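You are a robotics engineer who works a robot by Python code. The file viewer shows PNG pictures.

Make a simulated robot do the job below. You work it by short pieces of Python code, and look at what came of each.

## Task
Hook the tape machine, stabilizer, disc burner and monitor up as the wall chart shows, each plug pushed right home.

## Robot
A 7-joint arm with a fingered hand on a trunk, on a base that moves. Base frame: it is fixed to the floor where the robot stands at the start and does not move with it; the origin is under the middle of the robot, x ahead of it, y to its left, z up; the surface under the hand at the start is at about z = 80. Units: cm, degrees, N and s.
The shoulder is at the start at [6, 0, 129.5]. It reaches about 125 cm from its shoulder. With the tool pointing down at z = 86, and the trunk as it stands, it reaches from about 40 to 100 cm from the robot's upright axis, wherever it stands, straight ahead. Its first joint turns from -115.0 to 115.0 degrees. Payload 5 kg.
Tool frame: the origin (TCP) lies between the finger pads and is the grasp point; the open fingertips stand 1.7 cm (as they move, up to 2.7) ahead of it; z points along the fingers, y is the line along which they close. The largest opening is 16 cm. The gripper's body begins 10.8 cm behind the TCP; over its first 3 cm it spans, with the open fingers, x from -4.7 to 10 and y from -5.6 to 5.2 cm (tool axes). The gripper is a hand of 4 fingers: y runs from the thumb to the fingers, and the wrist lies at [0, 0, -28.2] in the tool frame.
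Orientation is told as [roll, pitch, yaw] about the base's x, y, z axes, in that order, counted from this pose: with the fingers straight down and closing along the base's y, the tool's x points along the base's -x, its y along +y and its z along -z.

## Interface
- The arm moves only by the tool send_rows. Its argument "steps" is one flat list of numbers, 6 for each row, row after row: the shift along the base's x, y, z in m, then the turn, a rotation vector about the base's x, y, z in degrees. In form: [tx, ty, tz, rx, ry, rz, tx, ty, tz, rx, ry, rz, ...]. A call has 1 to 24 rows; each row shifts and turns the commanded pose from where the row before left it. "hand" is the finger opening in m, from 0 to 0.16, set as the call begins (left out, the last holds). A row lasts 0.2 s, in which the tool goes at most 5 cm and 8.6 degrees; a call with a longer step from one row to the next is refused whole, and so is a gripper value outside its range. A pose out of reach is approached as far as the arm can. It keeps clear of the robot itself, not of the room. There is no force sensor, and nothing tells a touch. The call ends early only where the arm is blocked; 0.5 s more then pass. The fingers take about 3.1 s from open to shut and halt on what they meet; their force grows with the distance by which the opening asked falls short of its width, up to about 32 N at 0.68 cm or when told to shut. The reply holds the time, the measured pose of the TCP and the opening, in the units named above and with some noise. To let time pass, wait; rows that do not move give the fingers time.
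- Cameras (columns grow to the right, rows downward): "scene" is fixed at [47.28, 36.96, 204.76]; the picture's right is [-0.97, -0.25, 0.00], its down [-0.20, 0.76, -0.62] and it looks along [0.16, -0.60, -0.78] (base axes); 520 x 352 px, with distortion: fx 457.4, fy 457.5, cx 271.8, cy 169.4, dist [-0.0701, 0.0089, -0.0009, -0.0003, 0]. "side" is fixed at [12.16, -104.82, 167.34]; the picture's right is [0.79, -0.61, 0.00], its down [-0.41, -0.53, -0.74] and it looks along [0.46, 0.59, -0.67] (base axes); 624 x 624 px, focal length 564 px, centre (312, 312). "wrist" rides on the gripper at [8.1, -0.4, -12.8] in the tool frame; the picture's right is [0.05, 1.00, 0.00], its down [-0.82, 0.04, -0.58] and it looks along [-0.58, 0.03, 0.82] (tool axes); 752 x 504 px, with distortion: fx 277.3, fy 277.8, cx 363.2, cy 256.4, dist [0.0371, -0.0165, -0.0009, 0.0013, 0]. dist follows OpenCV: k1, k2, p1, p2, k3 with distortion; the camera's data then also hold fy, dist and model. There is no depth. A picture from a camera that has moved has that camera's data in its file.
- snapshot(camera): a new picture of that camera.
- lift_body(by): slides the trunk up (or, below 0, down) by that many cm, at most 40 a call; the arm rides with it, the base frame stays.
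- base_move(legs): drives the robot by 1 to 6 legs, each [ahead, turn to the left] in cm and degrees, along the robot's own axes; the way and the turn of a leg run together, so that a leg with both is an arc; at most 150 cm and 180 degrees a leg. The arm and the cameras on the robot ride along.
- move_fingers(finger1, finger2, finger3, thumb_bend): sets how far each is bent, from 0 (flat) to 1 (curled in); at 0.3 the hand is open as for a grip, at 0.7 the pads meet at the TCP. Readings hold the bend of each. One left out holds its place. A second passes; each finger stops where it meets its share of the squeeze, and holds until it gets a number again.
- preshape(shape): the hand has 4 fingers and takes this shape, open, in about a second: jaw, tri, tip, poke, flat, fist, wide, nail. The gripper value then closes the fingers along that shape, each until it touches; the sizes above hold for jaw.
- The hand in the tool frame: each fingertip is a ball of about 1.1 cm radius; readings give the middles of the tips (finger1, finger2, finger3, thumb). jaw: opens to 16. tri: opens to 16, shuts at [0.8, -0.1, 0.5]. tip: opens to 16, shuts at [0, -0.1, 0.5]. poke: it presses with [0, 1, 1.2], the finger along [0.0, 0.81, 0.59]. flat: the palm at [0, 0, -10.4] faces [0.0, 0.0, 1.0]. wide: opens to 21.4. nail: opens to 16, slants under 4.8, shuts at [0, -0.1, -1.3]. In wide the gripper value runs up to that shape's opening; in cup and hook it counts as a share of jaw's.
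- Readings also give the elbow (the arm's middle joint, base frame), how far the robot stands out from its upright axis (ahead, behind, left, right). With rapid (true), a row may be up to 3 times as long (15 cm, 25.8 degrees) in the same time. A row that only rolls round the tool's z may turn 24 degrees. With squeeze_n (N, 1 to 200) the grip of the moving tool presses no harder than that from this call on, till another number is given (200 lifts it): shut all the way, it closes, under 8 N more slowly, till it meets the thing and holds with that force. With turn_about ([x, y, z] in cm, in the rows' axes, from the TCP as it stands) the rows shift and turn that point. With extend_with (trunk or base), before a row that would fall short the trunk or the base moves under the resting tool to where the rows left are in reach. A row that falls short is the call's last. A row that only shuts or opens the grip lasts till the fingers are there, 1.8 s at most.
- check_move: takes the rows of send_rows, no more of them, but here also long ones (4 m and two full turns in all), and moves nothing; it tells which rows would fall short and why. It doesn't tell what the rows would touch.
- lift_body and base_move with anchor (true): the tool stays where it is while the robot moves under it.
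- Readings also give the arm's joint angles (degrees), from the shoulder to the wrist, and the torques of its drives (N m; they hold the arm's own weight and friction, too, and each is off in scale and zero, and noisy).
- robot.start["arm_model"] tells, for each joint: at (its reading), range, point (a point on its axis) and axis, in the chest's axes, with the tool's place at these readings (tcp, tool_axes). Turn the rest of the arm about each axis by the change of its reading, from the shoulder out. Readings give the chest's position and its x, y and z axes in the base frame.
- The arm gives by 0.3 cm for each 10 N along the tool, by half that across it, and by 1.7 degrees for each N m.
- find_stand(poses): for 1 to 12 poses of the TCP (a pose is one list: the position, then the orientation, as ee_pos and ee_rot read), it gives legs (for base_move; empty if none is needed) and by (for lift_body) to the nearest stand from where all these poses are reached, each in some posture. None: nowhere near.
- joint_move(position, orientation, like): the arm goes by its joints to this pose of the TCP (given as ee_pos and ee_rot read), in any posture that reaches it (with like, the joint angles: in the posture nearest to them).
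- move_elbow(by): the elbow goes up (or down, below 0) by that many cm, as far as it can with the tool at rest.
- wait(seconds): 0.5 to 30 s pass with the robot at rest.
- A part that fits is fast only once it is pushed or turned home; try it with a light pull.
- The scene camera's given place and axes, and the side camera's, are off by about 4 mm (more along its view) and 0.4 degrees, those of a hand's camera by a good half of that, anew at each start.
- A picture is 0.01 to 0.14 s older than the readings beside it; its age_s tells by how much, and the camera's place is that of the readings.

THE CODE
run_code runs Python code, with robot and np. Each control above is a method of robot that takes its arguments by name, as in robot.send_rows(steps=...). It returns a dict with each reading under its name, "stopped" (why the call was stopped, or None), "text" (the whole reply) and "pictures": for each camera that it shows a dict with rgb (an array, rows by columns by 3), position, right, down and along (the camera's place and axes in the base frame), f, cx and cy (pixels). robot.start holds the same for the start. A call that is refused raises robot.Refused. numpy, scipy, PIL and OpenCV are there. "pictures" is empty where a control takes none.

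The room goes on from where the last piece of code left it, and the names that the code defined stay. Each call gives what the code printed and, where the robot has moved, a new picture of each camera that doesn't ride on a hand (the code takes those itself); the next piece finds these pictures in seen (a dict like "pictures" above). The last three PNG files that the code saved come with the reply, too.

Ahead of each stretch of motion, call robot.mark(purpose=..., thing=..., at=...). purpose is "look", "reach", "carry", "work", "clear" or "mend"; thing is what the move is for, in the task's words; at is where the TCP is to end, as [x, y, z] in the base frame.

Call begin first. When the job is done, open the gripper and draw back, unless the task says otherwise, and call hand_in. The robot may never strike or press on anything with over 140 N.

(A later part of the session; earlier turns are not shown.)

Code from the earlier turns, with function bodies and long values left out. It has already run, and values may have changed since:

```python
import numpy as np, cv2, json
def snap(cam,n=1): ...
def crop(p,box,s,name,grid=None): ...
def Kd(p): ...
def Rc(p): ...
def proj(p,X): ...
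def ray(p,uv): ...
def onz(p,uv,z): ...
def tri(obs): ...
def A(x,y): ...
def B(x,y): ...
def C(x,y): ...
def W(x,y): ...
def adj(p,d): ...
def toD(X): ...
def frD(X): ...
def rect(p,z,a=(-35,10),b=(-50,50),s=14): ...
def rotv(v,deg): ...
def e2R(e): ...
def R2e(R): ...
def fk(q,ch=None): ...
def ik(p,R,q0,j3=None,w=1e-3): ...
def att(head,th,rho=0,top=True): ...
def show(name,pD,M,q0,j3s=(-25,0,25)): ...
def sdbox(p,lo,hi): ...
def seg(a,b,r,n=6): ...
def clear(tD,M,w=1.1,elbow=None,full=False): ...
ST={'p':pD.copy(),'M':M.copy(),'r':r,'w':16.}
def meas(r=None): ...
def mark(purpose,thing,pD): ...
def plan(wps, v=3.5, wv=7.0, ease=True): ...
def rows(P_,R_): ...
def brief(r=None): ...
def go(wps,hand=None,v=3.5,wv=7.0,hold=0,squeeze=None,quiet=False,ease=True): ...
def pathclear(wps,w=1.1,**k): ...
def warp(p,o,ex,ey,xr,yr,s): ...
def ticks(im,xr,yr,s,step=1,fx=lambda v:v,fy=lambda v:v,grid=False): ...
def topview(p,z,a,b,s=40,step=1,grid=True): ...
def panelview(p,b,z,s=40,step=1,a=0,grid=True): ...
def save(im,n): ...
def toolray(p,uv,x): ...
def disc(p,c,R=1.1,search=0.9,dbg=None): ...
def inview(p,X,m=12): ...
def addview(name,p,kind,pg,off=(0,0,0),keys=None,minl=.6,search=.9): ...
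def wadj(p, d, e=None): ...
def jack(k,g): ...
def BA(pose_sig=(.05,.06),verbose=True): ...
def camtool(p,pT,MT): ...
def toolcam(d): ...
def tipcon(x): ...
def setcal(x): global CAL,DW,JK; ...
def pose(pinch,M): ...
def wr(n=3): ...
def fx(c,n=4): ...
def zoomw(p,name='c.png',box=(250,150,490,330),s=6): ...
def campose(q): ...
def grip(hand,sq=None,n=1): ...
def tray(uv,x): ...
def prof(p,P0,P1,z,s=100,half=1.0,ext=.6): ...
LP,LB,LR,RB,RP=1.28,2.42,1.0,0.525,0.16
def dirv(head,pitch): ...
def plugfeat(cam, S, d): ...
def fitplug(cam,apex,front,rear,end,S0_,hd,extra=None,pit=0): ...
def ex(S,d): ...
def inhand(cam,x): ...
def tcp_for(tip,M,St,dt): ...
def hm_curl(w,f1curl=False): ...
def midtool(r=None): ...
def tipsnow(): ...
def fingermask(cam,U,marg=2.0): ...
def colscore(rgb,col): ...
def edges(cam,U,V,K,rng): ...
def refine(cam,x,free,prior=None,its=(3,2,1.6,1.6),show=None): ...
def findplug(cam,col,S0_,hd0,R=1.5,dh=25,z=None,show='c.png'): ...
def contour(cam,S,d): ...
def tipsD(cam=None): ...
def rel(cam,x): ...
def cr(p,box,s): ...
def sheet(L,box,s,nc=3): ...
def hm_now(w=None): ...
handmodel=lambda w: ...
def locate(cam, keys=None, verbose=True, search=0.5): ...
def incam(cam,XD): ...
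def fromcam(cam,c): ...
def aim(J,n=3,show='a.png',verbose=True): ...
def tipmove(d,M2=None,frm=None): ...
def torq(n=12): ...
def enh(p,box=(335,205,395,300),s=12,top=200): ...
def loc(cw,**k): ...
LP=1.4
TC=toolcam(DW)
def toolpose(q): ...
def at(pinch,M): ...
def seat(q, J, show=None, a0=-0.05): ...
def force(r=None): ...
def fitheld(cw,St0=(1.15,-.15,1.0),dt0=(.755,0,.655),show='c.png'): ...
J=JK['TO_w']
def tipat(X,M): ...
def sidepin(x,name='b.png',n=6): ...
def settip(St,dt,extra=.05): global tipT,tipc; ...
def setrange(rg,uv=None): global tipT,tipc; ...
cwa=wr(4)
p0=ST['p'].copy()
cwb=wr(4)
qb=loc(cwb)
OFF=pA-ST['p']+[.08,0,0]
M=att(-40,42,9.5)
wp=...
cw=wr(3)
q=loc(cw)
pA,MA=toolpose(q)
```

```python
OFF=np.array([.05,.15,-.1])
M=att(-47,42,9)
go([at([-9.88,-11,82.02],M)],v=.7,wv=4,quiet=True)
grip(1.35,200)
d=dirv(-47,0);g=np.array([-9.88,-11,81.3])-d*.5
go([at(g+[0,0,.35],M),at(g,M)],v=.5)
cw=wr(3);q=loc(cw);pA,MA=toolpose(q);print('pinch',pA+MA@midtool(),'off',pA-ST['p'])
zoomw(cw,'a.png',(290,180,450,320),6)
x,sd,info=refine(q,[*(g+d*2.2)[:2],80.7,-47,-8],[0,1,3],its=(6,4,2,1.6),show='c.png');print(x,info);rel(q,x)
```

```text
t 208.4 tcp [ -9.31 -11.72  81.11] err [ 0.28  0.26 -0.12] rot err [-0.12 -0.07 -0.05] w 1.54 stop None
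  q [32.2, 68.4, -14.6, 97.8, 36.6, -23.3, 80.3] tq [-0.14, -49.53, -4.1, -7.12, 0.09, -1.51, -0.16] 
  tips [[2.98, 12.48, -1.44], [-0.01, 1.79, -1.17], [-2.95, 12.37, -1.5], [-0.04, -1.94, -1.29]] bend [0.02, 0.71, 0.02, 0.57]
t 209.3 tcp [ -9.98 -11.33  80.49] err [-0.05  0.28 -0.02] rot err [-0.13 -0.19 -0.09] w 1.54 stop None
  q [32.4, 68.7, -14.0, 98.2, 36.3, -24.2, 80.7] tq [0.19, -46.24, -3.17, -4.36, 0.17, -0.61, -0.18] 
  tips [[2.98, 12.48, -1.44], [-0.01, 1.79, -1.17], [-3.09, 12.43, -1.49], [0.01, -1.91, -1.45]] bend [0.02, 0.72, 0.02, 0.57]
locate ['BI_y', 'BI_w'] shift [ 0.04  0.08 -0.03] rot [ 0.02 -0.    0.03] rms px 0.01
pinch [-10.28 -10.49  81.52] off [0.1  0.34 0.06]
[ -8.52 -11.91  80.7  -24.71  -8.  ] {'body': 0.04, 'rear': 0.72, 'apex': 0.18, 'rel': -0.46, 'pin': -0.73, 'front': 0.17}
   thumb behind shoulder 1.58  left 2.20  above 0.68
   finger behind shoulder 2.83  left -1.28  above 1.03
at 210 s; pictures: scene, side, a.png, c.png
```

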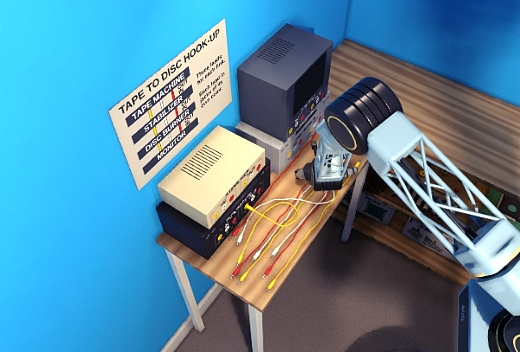

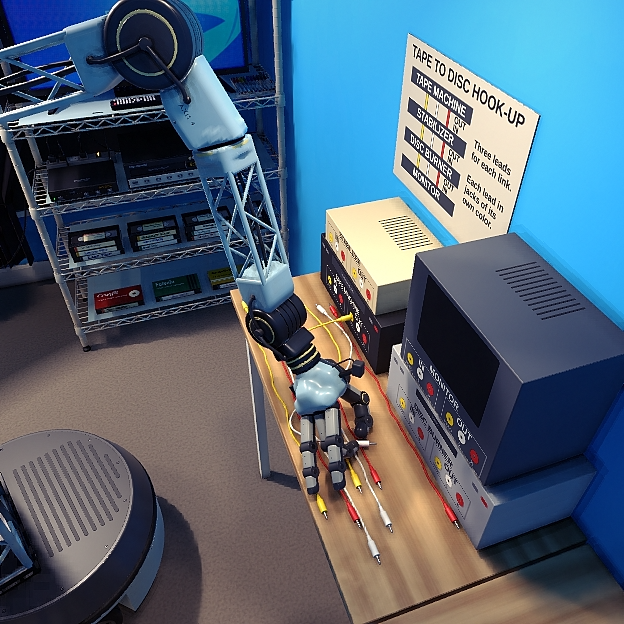

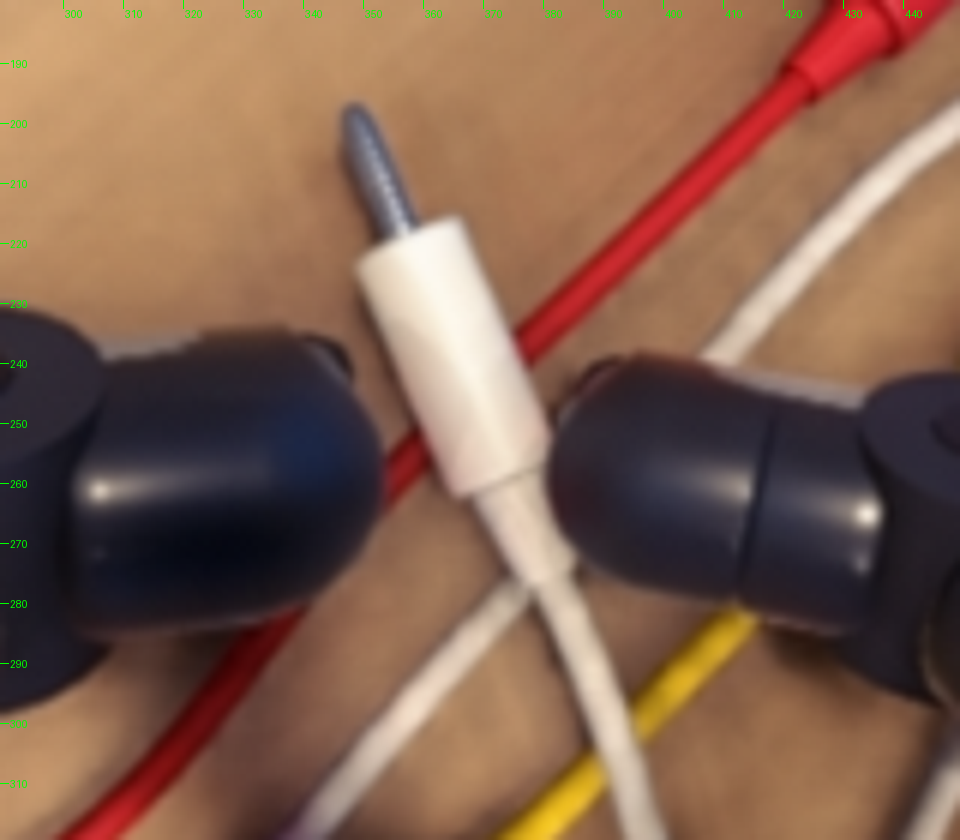

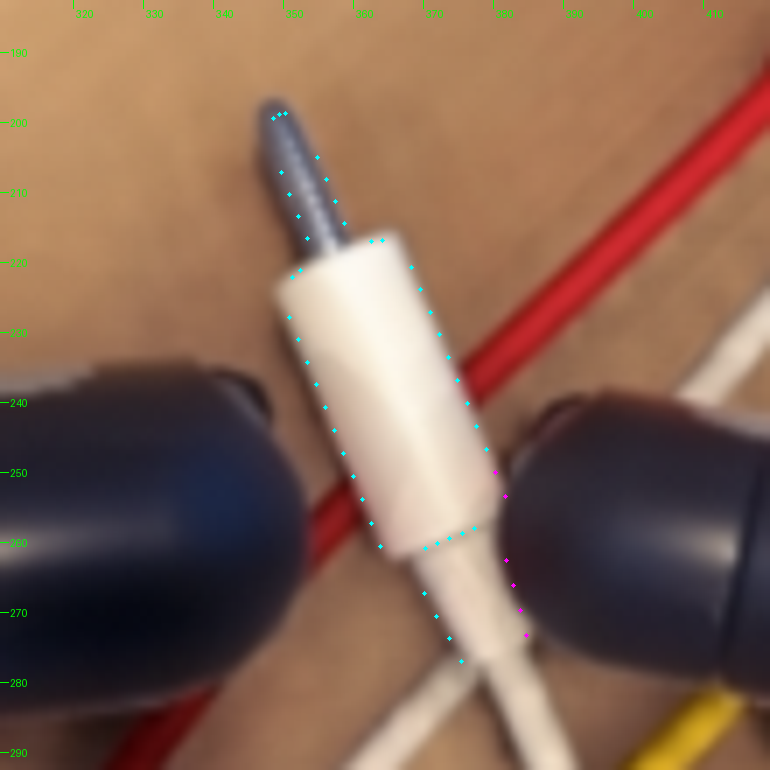

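```python
M=att(-40,42,9)
go([at(g+[.25,-.3,.03],M)],wv=4,quiet=True)
grip(0,12)
cw0=wr(3)
mark('carry','white lead to tape machine OUT',[-3.5,13.6,84.6])
go([(ST['p']+[0,0,1.1],M),(ST['p']+[.6,.8,3.0],M)],v=0.9,squeeze=18)
ST['r']=robot.move_fingers(finger1=0.0,finger3=0.0);brief()
cw2=wr(4);q=loc(cw2)
save(sheet([('shut',cw0),('flat',cw2)],(315,185,415,295),5,2),'a.png')
x,St,dt=fitheld(q,(1.15,-.12,.9),(.75,.02,.66));print(np.linalg.norm(St+dt*LP-TC['position']));sidepin(x)
```

```text
t 211.5 tcp [ -9.28 -11.66  80.52] err [ 0.31  0.21 -0.02] rot err [ 0.03 -0.41 -0.09] w 0.5 stop None
  q [37.7, 67.9, -9.7, 99.0, 25.0, -27.1, 80.9] tq [0.03, -46.12, -2.36, -6.17, 0.43, -0.64, -0.16] 
  tips [[3.02, 12.13, -1.14], [-0.07, 1.14, -1.14], [-3.0, 12.21, -1.12], [0.05, -1.54, -1.33]] bend [0.05, 0.74, 0.04, 0.6]
t 213.5 tcp [ -8.97 -10.89  83.38] err [ 0.01  0.18 -0.16] rot err [ 0.08 -0.2   0.05] w 0.29 stop None
  q [36.3, 64.9, -10.5, 100.8, 26.5, -25.7, 80.0] tq [-1.11, -49.31, -3.08, -6.82, 0.24, -1.32, -0.23] 
  tips [[3.06, 9.43, 0.45], [-0.07, 1.14, -1.14], [-2.95, 9.41, 0.39], [0.05, -1.54, -1.33]] bend [0.28, 0.74, 0.27, 0.85]
t 214.5 tcp [ -8.97 -10.88  83.37] err [ 0.01  0.19 -0.17] rot err [ 0.08 -0.2   0.05] w 12.25 stop None
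  q [36.3, 65.0, -10.5, 100.8, 26.5, -25.7, 80.0] tq [-0.72, -48.98, -2.34, -7.03, 0.14, -1.44, -0.17] 
  tips [[2.93, 11.86, -0.98], [-0.07, 1.14, -1.14], [-3.04, 12.06, -1.16], [0.05, -1.54, -1.33]] bend [0.06, 0.74, 0.04, 0.85]
locate ['BI_y', 'BI_w', 'BI_r'] shift [-0.04  0.02 -0.  ] rot [-0.03  0.02  0.04] rms px 0.04
held [ -7.98 -11.36  83.48 -37.62  -2.18] sd [0.01 0.04 0.14 0.4  1.54] {'body': -0.02, 'rear': 0.14, 'apex': -0.01, 'rel': -0.12, 'pin': -0.66, 'front': 0.05} 
  St [ 0.9  -0.14  0.58] dt [ 0.72 -0.05  0.69] beta 46.0 yaw -2.9
16.075514058668
at 215 s; pictures: scene, side, a.png, c.png, b.png
```

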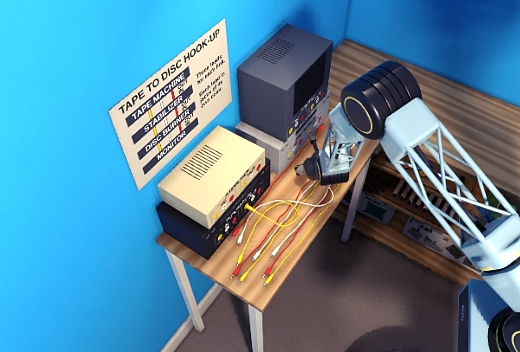

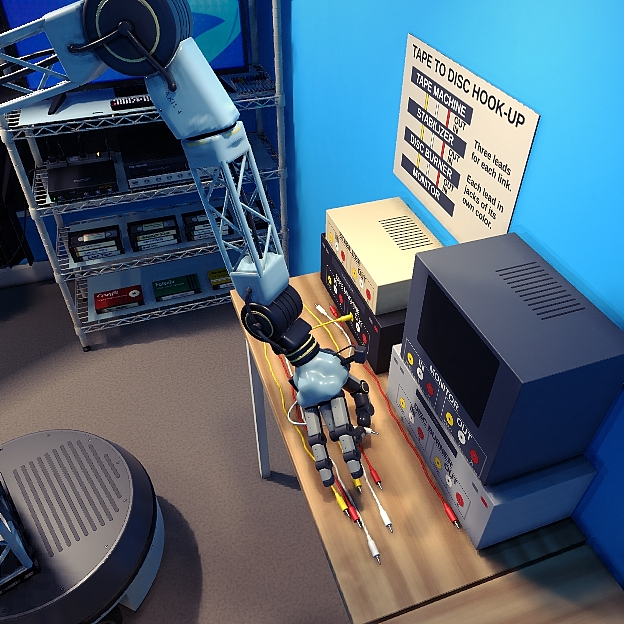

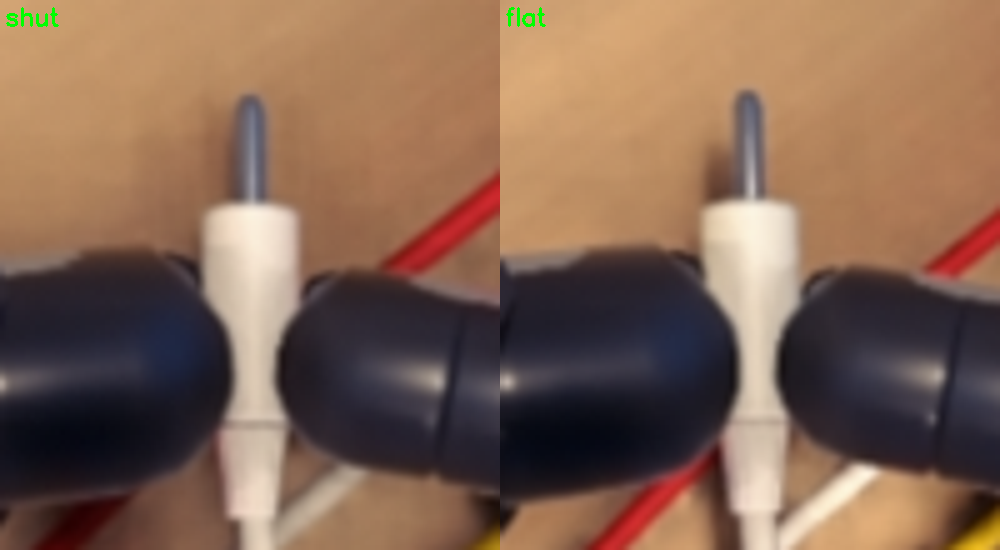

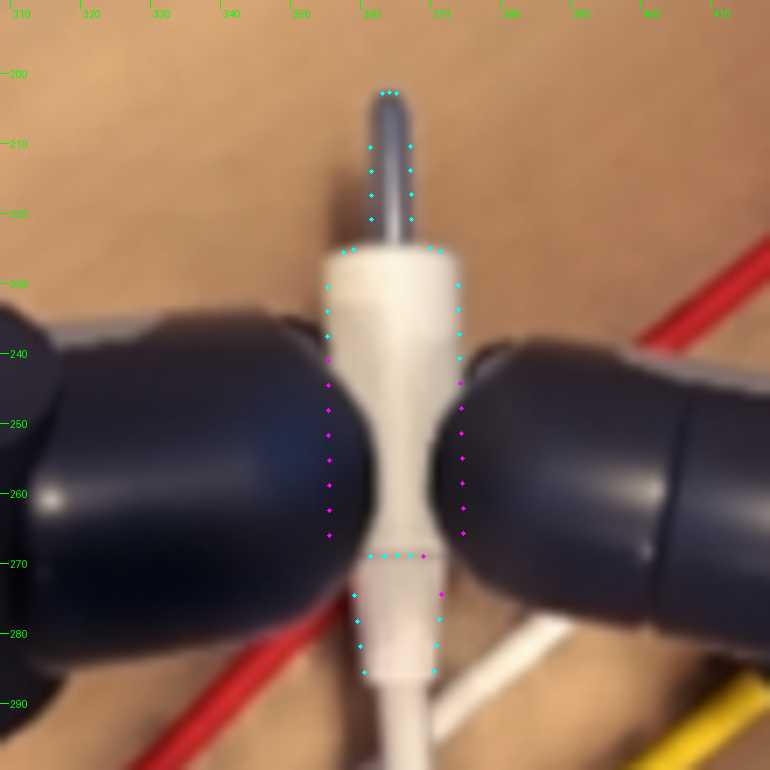

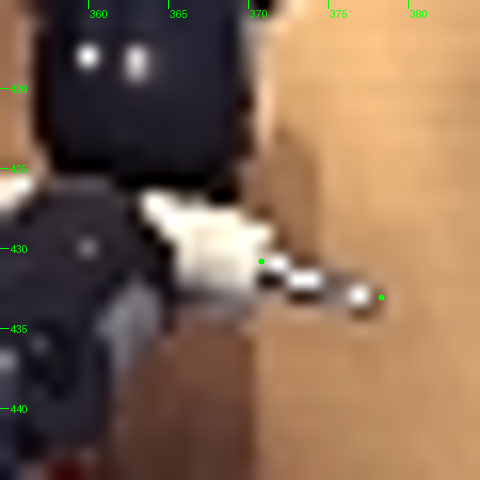

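```python
setrange(16.15,(364.2,202.6))
OFF=np.array([-.05,.1,-.1])
M=att(-2.5,43,-5.5)
wp=[at([-8.5,-5,87.5],att(-22,42,7)),at([-8,4,88.3],att(-8,43,2)),tipat(J+[-3.2,-1.5,1.4],att(-3,43,-4)),tipat(J+[-1.4,0,.15],M),tipat(J+[-.45,0,0],M)]
print(pathclear(wp,.3,v=3,wv=6))
go(wp[:3],v=3,wv=6,quiet=True);go(wp[3:],v=1,wv=3)
q,tip=aim(J,4)
```

```text
(13, [('f3/table', 1.1), ('f1/tape', 2.0), ('f1/burn', 2.2), ('thumb/tape', 2.4), ('f2/tape', 2.4), ('thumb/table', 3.6)])
t 218.8 tcp [-2.94 13.66 84.6 ] err [ 0.22  0.27 -0.06] rot err [ 0.01  0.05 -0.38] w 12.48 stop None
  q [50.7, 63.1, 15.8, 107.9, -16.2, -28.7, 82.3] tq [0.17, -46.9, 7.26, -5.85, -0.22, -1.35, -0.08] 
  tips [[2.96, 12.21, -1.3], [-0.07, 1.14, -1.14], [-2.93, 11.69, -0.81], [0.05, -1.54, -1.33]] bend [0.04, 0.74, 0.07, 0.85]
locate ['TI_y', 'TI_w', 'TI_r', 'TO_y', 'TO_w', 'TO_r'] shift [-0.12 -0.07  0.11] rot [-0.03  0.03  0.05] rms px 0.05
tip [-0.66 13.66 84.71] to hole [ 0.39 -0.09 -0.04]
at 219 s; pictures: scene, side, a.png
```

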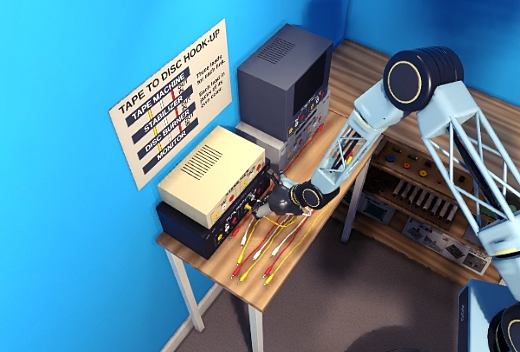

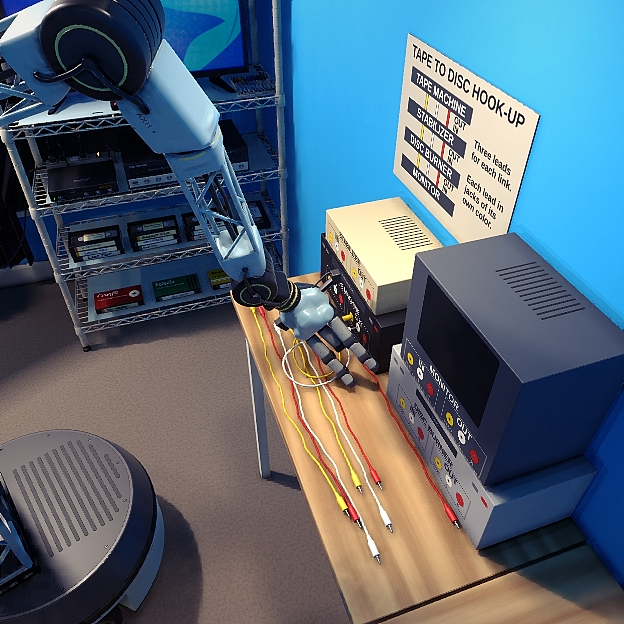

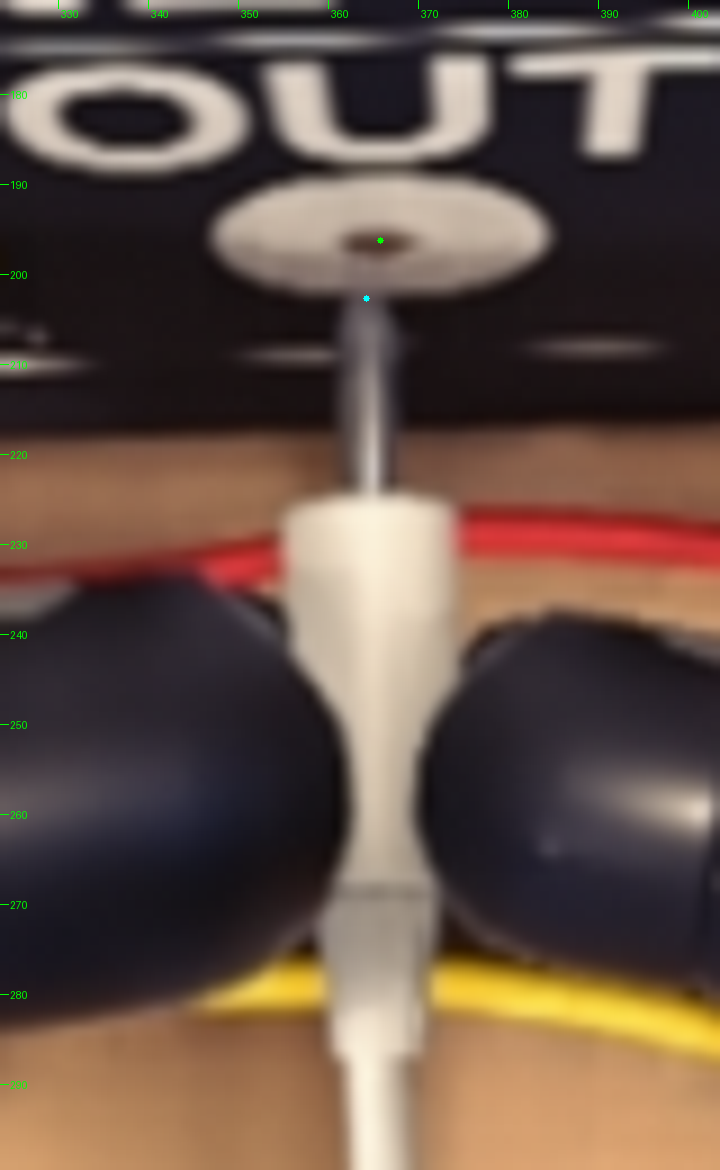

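```python
mark('work','push the white plug into tape machine OUT',ST['p']+[1.9,0,0])
p0=ST['p'].copy();cwa=wr(2)
go([(p0+[.25,-.07,-.04],M),(p0+[1.4,-.07,-.04],M)],v=.24,ease=False);print(force())
cwb=wr(4);qb=loc(cwb);seat(qb,J,a0=-.75)
save(sheet([('before',cwa),('after',cwb)],(335,185,395,300),7,2),'a.png')
```

```text
t 220.5 tcp [-2.22 13.57 84.64] err [-0.46  0.25  0.02] rot err [0.3  0.01 0.19] w 12.91 stop None
  q [51.0, 63.5, 16.4, 106.4, -16.8, -27.3, 82.5] tq [-0.27, -47.92, 8.51, -12.09, 0.31, -2.56, 0.0] 
  tips [[3.06, 12.57, -1.64], [-0.07, 1.14, -1.14], [-3.05, 12.2, -1.26], [0.05, -1.54, -1.33]] bend [0.0, 0.74, 0.03, 0.86]
[ 2.4 11.7  5.6]
locate ['TI_y', 'TI_w', 'TI_r', 'TO_w', 'TO_r'] shift [-0.04  0.05 -0.05] rot [ 0.02  0.02 -0.03] rms px 0.08
seat gap 0.99  side -0.02  head 4.4 {'front': 0.56, 'rear': 0.04}
at 221 s; pictures: scene, side, a.png
```

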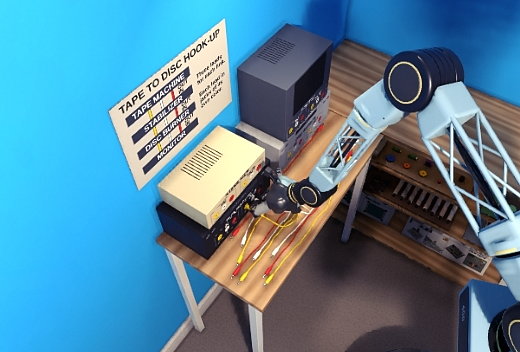

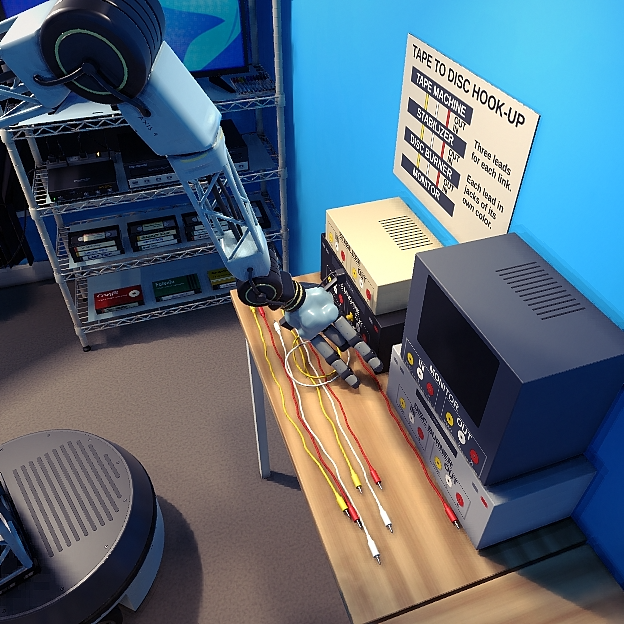

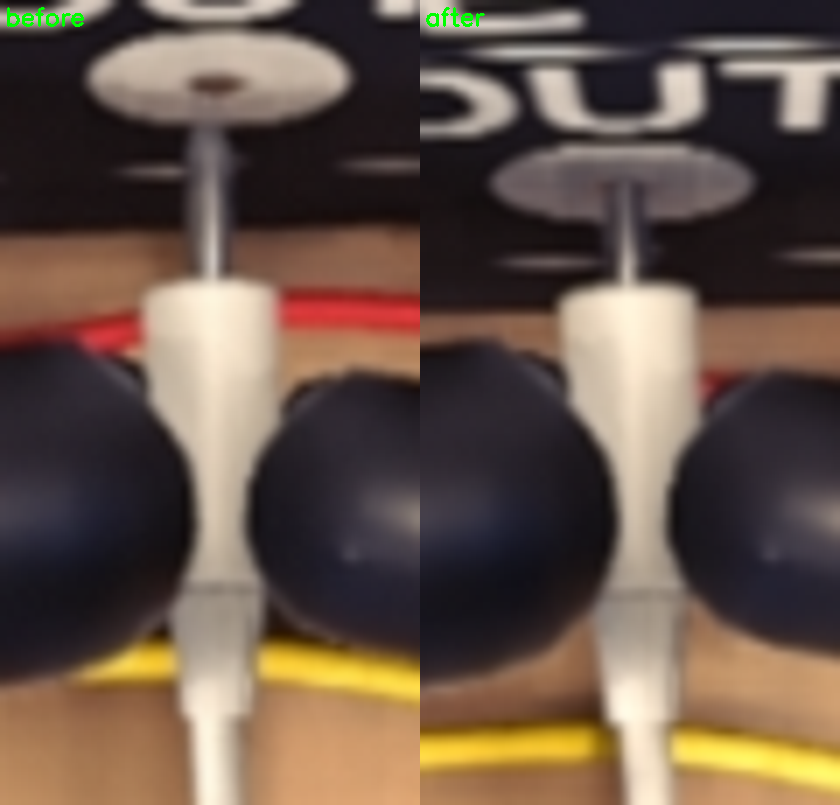

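```python
tipt=np.array([0,-.2,-.4])
M=att(1.5,42,-9.3)
w1=tipmove([-.35,.03,0],M);w2=tipmove([.4,.03,0],M)
print(clear(*w2,w=.3,full=True))
go([w1],v=.3,wv=2,quiet=True);go([w2],v=.22,ease=False);print(force())
cwa=cwb;cwb=wr(4);qb=loc(cwb);seat(qb,J,a0=-.7)
save(sheet([('before',cwa),('after',cwb)],(285,185,395,300),6,2),'a.png')
```

```text
[('f3/table', 0.4), ('f2/tape', 0.6), ('thumb/tape', 0.6), ('f1/tape', 0.8), ('f1/burn', 0.9), ('cam/stab', 1.7), ('f3/tape', 3.3), ('f1/stab', 3.7)]
t 223.1 tcp [-1.63 13.53 84.57] err [-0.27  0.14 -0.03] rot err [ 0.13  0.01 -0.3 ] w 12.9 stop None
  q [57.8, 65.7, 22.7, 103.9, -26.0, -21.1, 84.3] tq [-1.01, -46.57, 10.74, -9.23, 0.0, -1.94, -0.13] 
  tips [[2.96, 12.62, -1.69], [-0.07, 1.14, -1.14], [-3.01, 12.66, -1.61], [0.03, -1.33, -1.42]] bend [0.0, 0.74, 0.0, 0.86]
[-0.5  6.8  2.3]
locate ['TI_y', 'TI_w', 'TI_r', 'TO_w', 'TO_r'] shift [ 0.07 -0.11  0.11] rot [-0.09 -0.04  0.17] rms px 0.14
seat gap 0.51  side -0.02  head 4.7 {'front': -0.3, 'rear': -0.0}
at 223 s; pictures: scene, side, a.png
```

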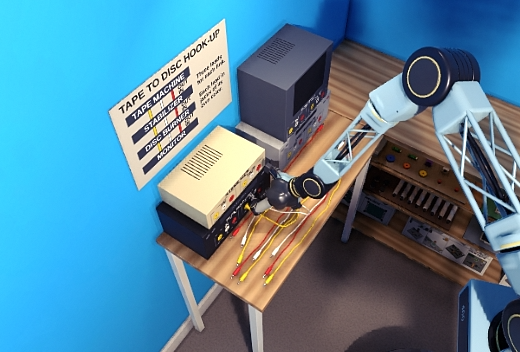

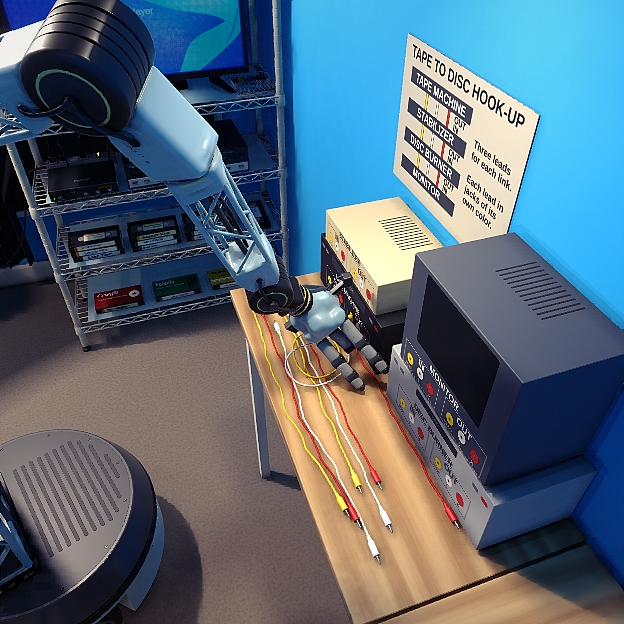

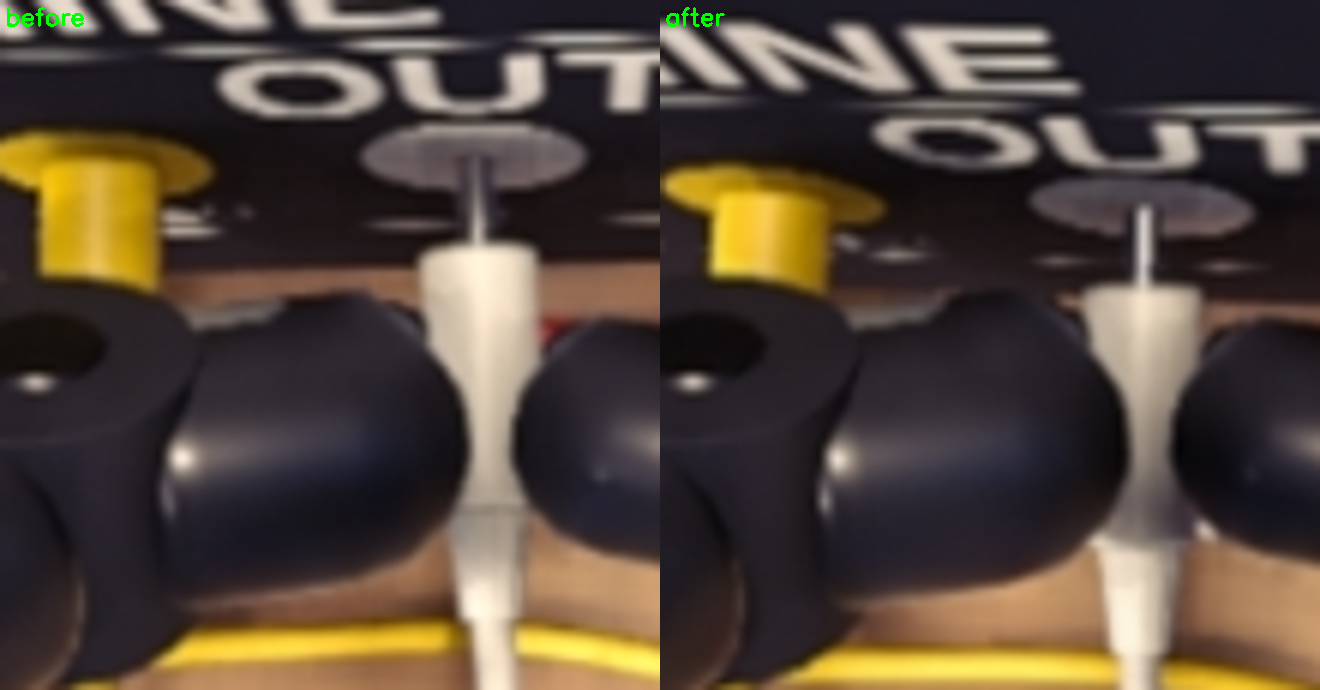

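```python
seat(qb,J,a0=-.9)
go([tipmove([-.22,0,0])],v=.3,quiet=True)
grip(1.1,200)
cwa=cwb;cwb=wr(4);qb=loc(cwb);gap=seat(qb,J,'c.png',a0=-.9)
save(sheet([('before',cwa),('after',cwb)],(315,185,415,310),6,2),'a.png')
```

```text
seat gap 0.69  side 0.02  head 13.3 {'front': -1.87, 'rear': -0.17}
t 224.7 tcp [-1.58 13.34 84.5 ] err [ 0.   -0.04 -0.1 ] rot err [ 0.13  0.01 -0.3 ] w 1.02 stop None
  q [57.8, 65.7, 22.7, 103.8, -25.9, -21.3, 84.2] tq [-0.97, -45.24, 9.75, -5.81, -0.26, -1.17, -0.19] 
  tips [[2.96, 12.62, -1.69], [0.06, 1.65, -1.23], [-3.01, 12.66, -1.61], [0.0, -1.89, -1.45]] bend [0.0, 0.72, 0.0, 0.58]
locate ['TI_y', 'TI_w', 'TI_r', 'TO_w', 'TO_r'] shift [-0.03 -0.03 -0.05] rot [0.03 0.02 0.13] rms px 0.07
seat gap 0.63  side -0.06  head -3.3 {'front': -2.03, 'rear': -0.1}
at 225 s; pictures: scene, side, c.png, a.png
```

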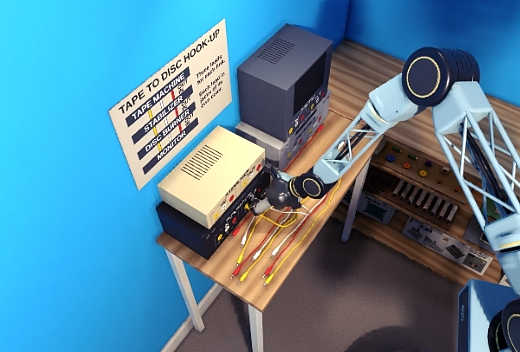

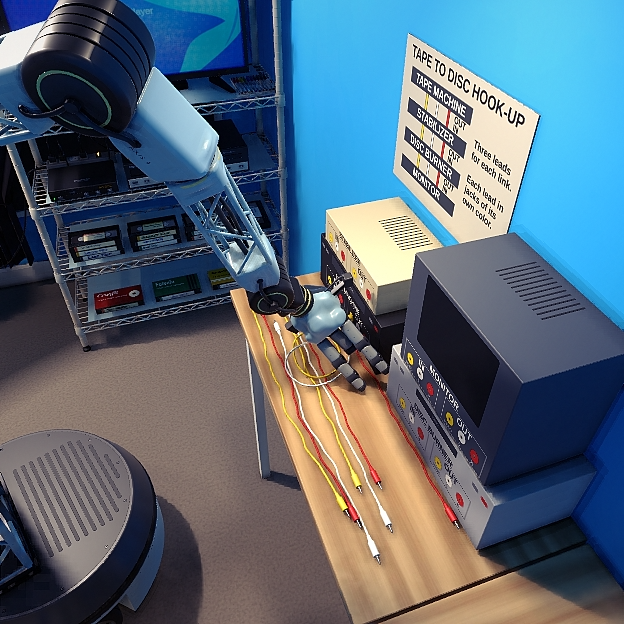

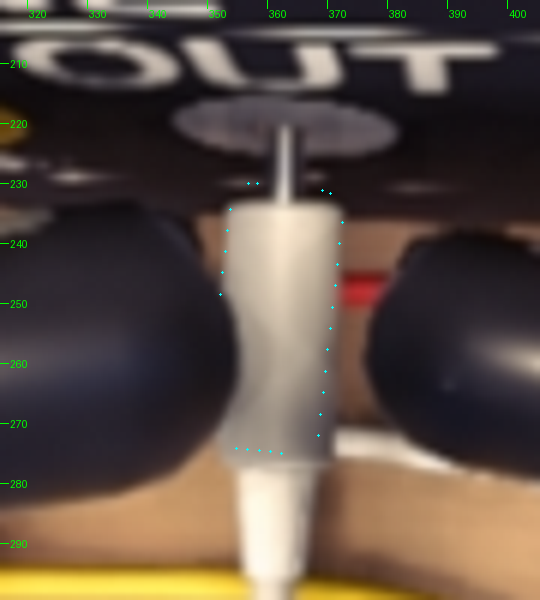

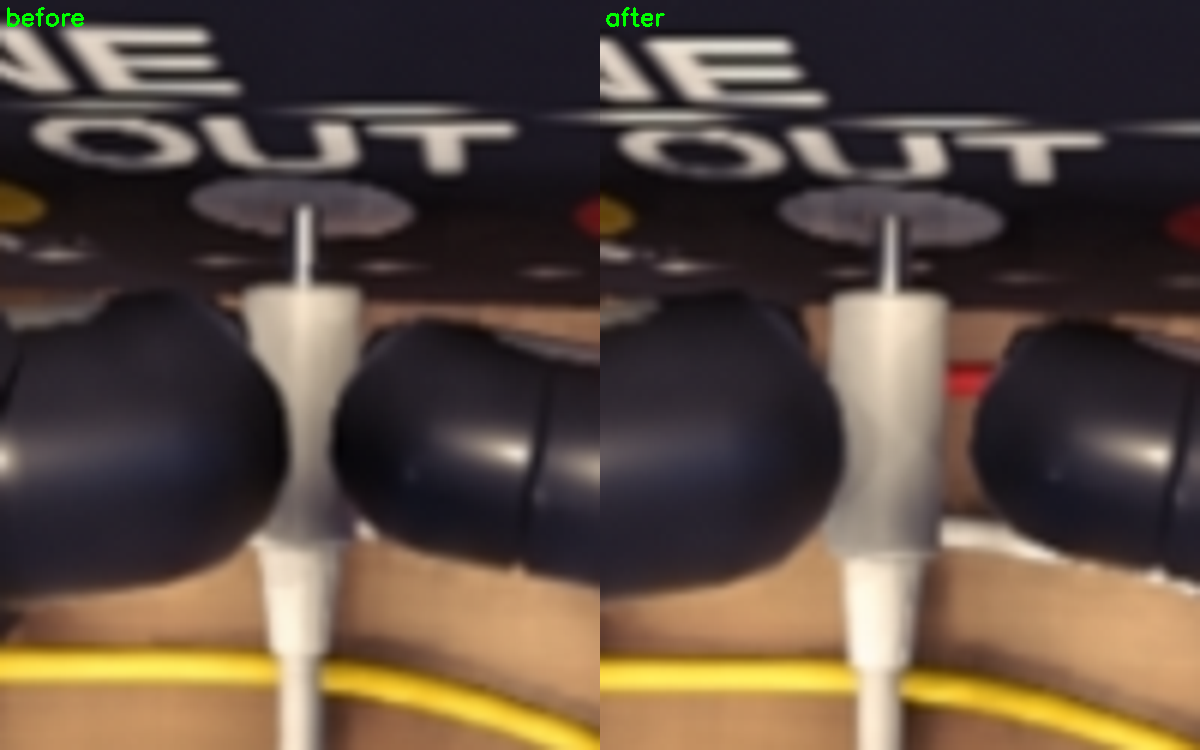

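```python
pA,MA=toolpose(qb);OFF=pA-ST['p'];print(OFF)
M=att(0,43,-8)
g=np.array([J[0]-.83-LB-1.25,J[1]+.05,J[2]+.55])
go([at(g,M)],v=.6,wv=3,quiet=True)
grip(0.15)
cwa=wr(3);qa=loc(cwa);pA,MA=toolpose(qa);print('pinch',pA+MA@midtool())
go([at([-3.2,g[1],g[2]],M)],v=.3,ease=False);print(force())
cwb=wr(4);qb=loc(cwb);pA,MA=toolpose(qb);print('pinch',pA+MA@midtool());seat(qb,J,'c.png',a0=-.1)
save(sheet([('behind',cwa),('push',cwb)],(315,165,415,290),6,2),'a.png')
```

```text
[-0.09 -0.05 -0.09]
t 227.8 tcp [-3.86 13.64 84.29] err [-0.04  0.01 -0.09] rot err [-0.11  0.2  -0.12] w 0.02 stop None
  q [54.8, 64.0, 18.6, 107.9, -23.2, -26.9, 84.5] tq [-1.73, -46.16, 8.6, -5.53, -0.24, -1.64, -0.15] 
  tips [[3.1, 11.39, -0.68], [0.06, 0.92, -1.1], [-3.01, 11.25, -0.64], [0.0, -1.25, -1.4]] bend [0.11, 0.75, 0.12, 0.85]
locate ['TI_y', 'TI_w', 'TI_r', 'TO_y', 'TO_w', 'TO_r'] shift [-0.02  0.   -0.02] rot [-0.05  0.01  0.07] rms px 0.05
pinch [-4.79 13.69 85.23]
t 229.4 tcp [-3.36 13.74 84.29] err [-1.1   0.11 -0.09] rot err [-0.69  0.28 -1.55] w 0.02 stop None
  q [52.8, 63.8, 17.4, 107.3, -20.1, -27.3, 84.2] tq [-5.1, -51.7, 12.89, -18.27, -0.9, -4.77, -0.35] 
  tips [[2.95, 9.92, 0.24], [0.03, 0.98, -1.12], [-3.08, 10.37, 0.05], [0.0, -1.25, -1.4]] bend [0.23, 0.74, 0.19, 0.86]
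[10.7 22.4 17.2]
locate ['TI_y', 'TI_w', 'TI_r', 'TO_y', 'TO_r'] shift [-0.03 -0.03  0.05] rot [-0.04  0.    0.21] rms px 0.04
pinch [-4.19 13.65 85.35]
seat gap 0.11  side 0.02  head -1.6 {'front': 0.29, 'rear': 0.0}
at 229 s; pictures: scene, side, c.png, a.png
```

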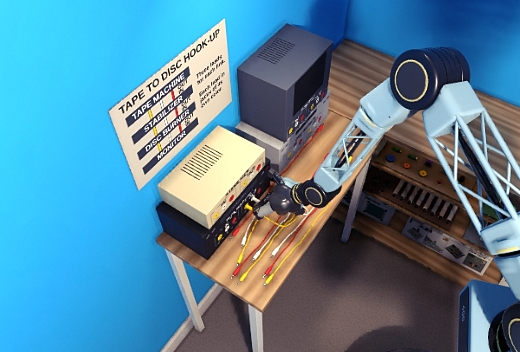

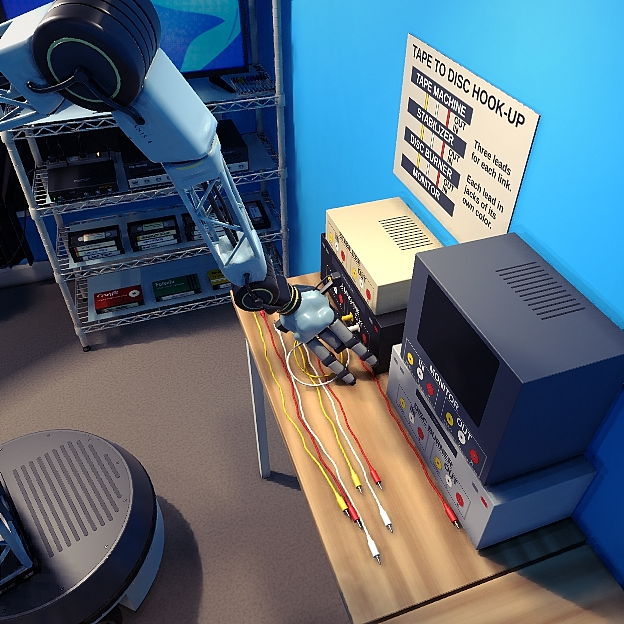

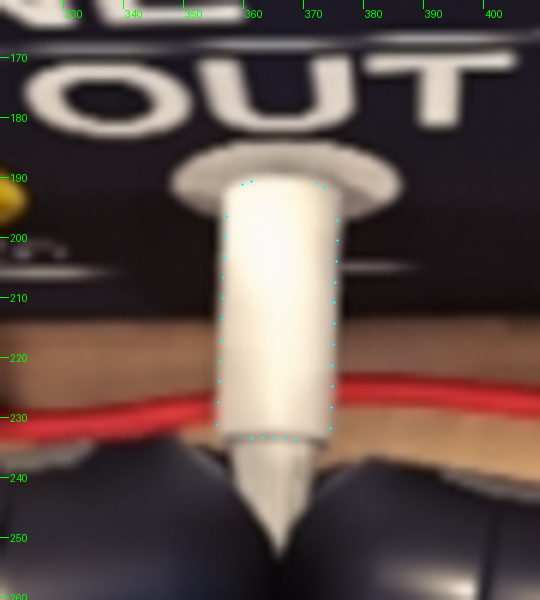

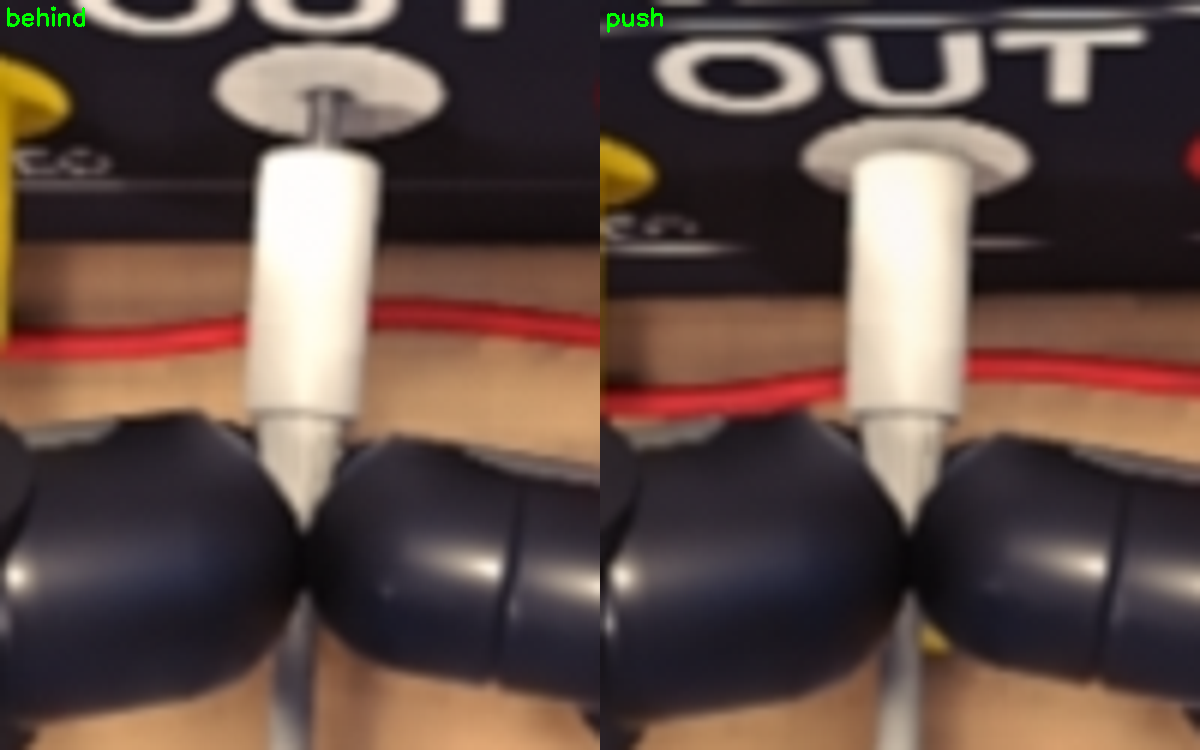

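```python
M=att(-8,43,-7)
go([at([-3.85,g[1],g[2]+.03],M)],v=.3,wv=3);print(force())
go([at([-3.42,g[1],g[2]+.03],M)],v=.22,ease=False);print(force())
cwb=wr(4);qb=loc(cwb);pA,MA=toolpose(qb);print('pinch',pA+MA@midtool());seat(qb,J,'c.png',a0=-.05)
```

```text
t 230.8 tcp [-3.15 13.83 84.52] err [-0.23  0.34  0.11] rot err [-0.09  0.03  0.41] w 0.02 stop None
  q [48.5, 62.8, 14.4, 108.8, -11.0, -31.0, 84.3] tq [-0.99, -46.09, 7.2, -9.12, 0.18, -2.15, 0.07] 
  tips [[3.02, 9.76, 0.38], [0.03, 0.98, -1.12], [-2.98, 10.11, 0.32], [0.0, -1.25, -1.4]] bend [0.24, 0.74, 0.22, 0.86]
[-1.5  6.6  3.4]
t 231.3 tcp [-3.12 13.85 84.5 ] err [-0.63  0.36  0.09] rot err [-0.19 -0.05  0.34] w 0.02 stop None
  q [48.3, 62.9, 14.3, 108.6, -10.8, -30.7, 84.2] tq [-4.26, -48.83, 9.68, -15.41, -0.18, -3.33, 0.01] 
  tips [[3.02, 9.76, 0.38], [0.03, 0.98, -1.12], [-3.0, 10.11, 0.31], [0.03, -1.28, -1.42]] bend [0.24, 0.74, 0.22, 0.86]
[ 4.4 17.4  9.6]
locate ['TI_y', 'TI_w', 'TI_r', 'TO_y', 'TO_r'] shift [-0.01 -0.13  0.14] rot [ 0.04 -0.01  0.13] rms px 0.05
pinch [-4.11 13.86 85.41]
seat gap 0.04  side 0.03  head -2.1 {'front': 0.09, 'rear': -0.02}
at 231 s; pictures: scene, side, c.png
```

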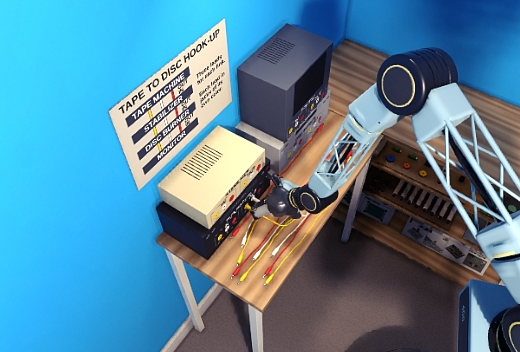

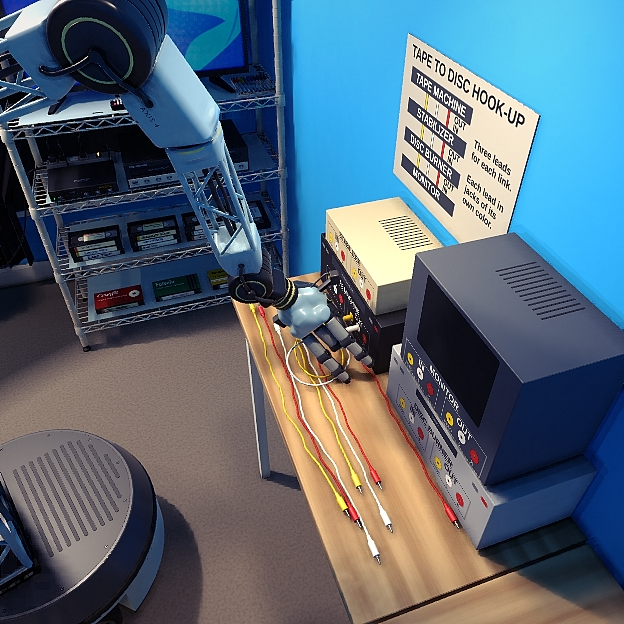

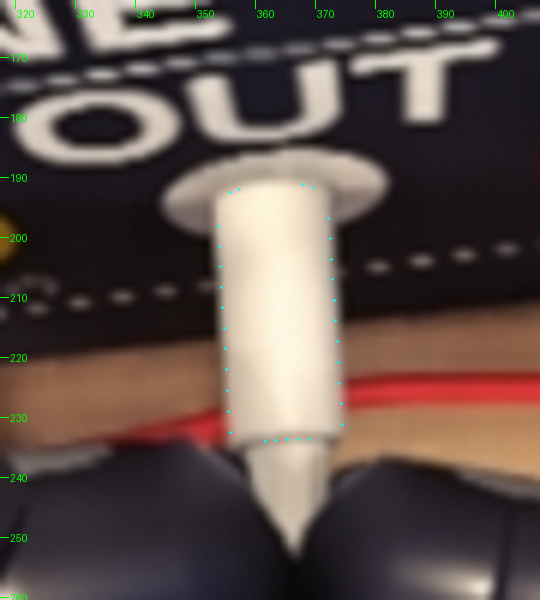

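```python
import time, inspect
M=ST['M'];p0=ST['p'].copy()
print(force(),p0)
mark('work','white plug into Tape OUT',p0+[.12,0,0])
go([(p0+[.12,0,0],M)],v=.2,quiet=True);print(force())
q=loc(wr());seat(q,J)
go([(p0+[-.80,0,0],M)],v=.35,quiet=True);print(force());brief()
q=loc(wr());seat(q,J,show='a.png')
```

```text
[ 4.4 17.4  9.6] [-2.49 13.5  84.41]
[ 8.4 21.7 15.2]
locate ['TI_y', 'TI_w', 'TI_r', 'TO_r'] shift [-0.01 -0.09  0.15] rot [-0.02 -0.02  0.1 ] rms px 0.04
seat gap 0.04  side 0.03  head -2.4 {'front': 0.13, 'rear': 0.02}
[-7.5  1.  -3.7]
t 232.8 tcp [-3.15 13.83 84.51] err [0.14 0.34 0.1 ] rot err [-0.14 -0.17  0.1 ] w 0.02 stop None
  q [48.4, 62.8, 14.4, 108.9, -10.7, -31.2, 84.1] tq [0.44, -43.36, 4.38, -5.89, 0.44, -0.79, -0.12] 
  tips [[3.02, 9.76, 0.38], [0.03, 0.98, -1.12], [-3.05, 9.98, 0.3], [0.02, -1.31, -1.43]] bend [0.24, 0.74, 0.22, 0.86]
locate ['TI_y', 'TI_w', 'TI_r', 'TO_y', 'TO_r'] shift [-0.01  0.03  0.02] rot [0.06 0.   0.11] rms px 0.06
seat gap 0.04  side 0.02  head -2.3 {'front': 0.1, 'rear': -0.03}
at 233 s; pictures: scene, side, a.png
```

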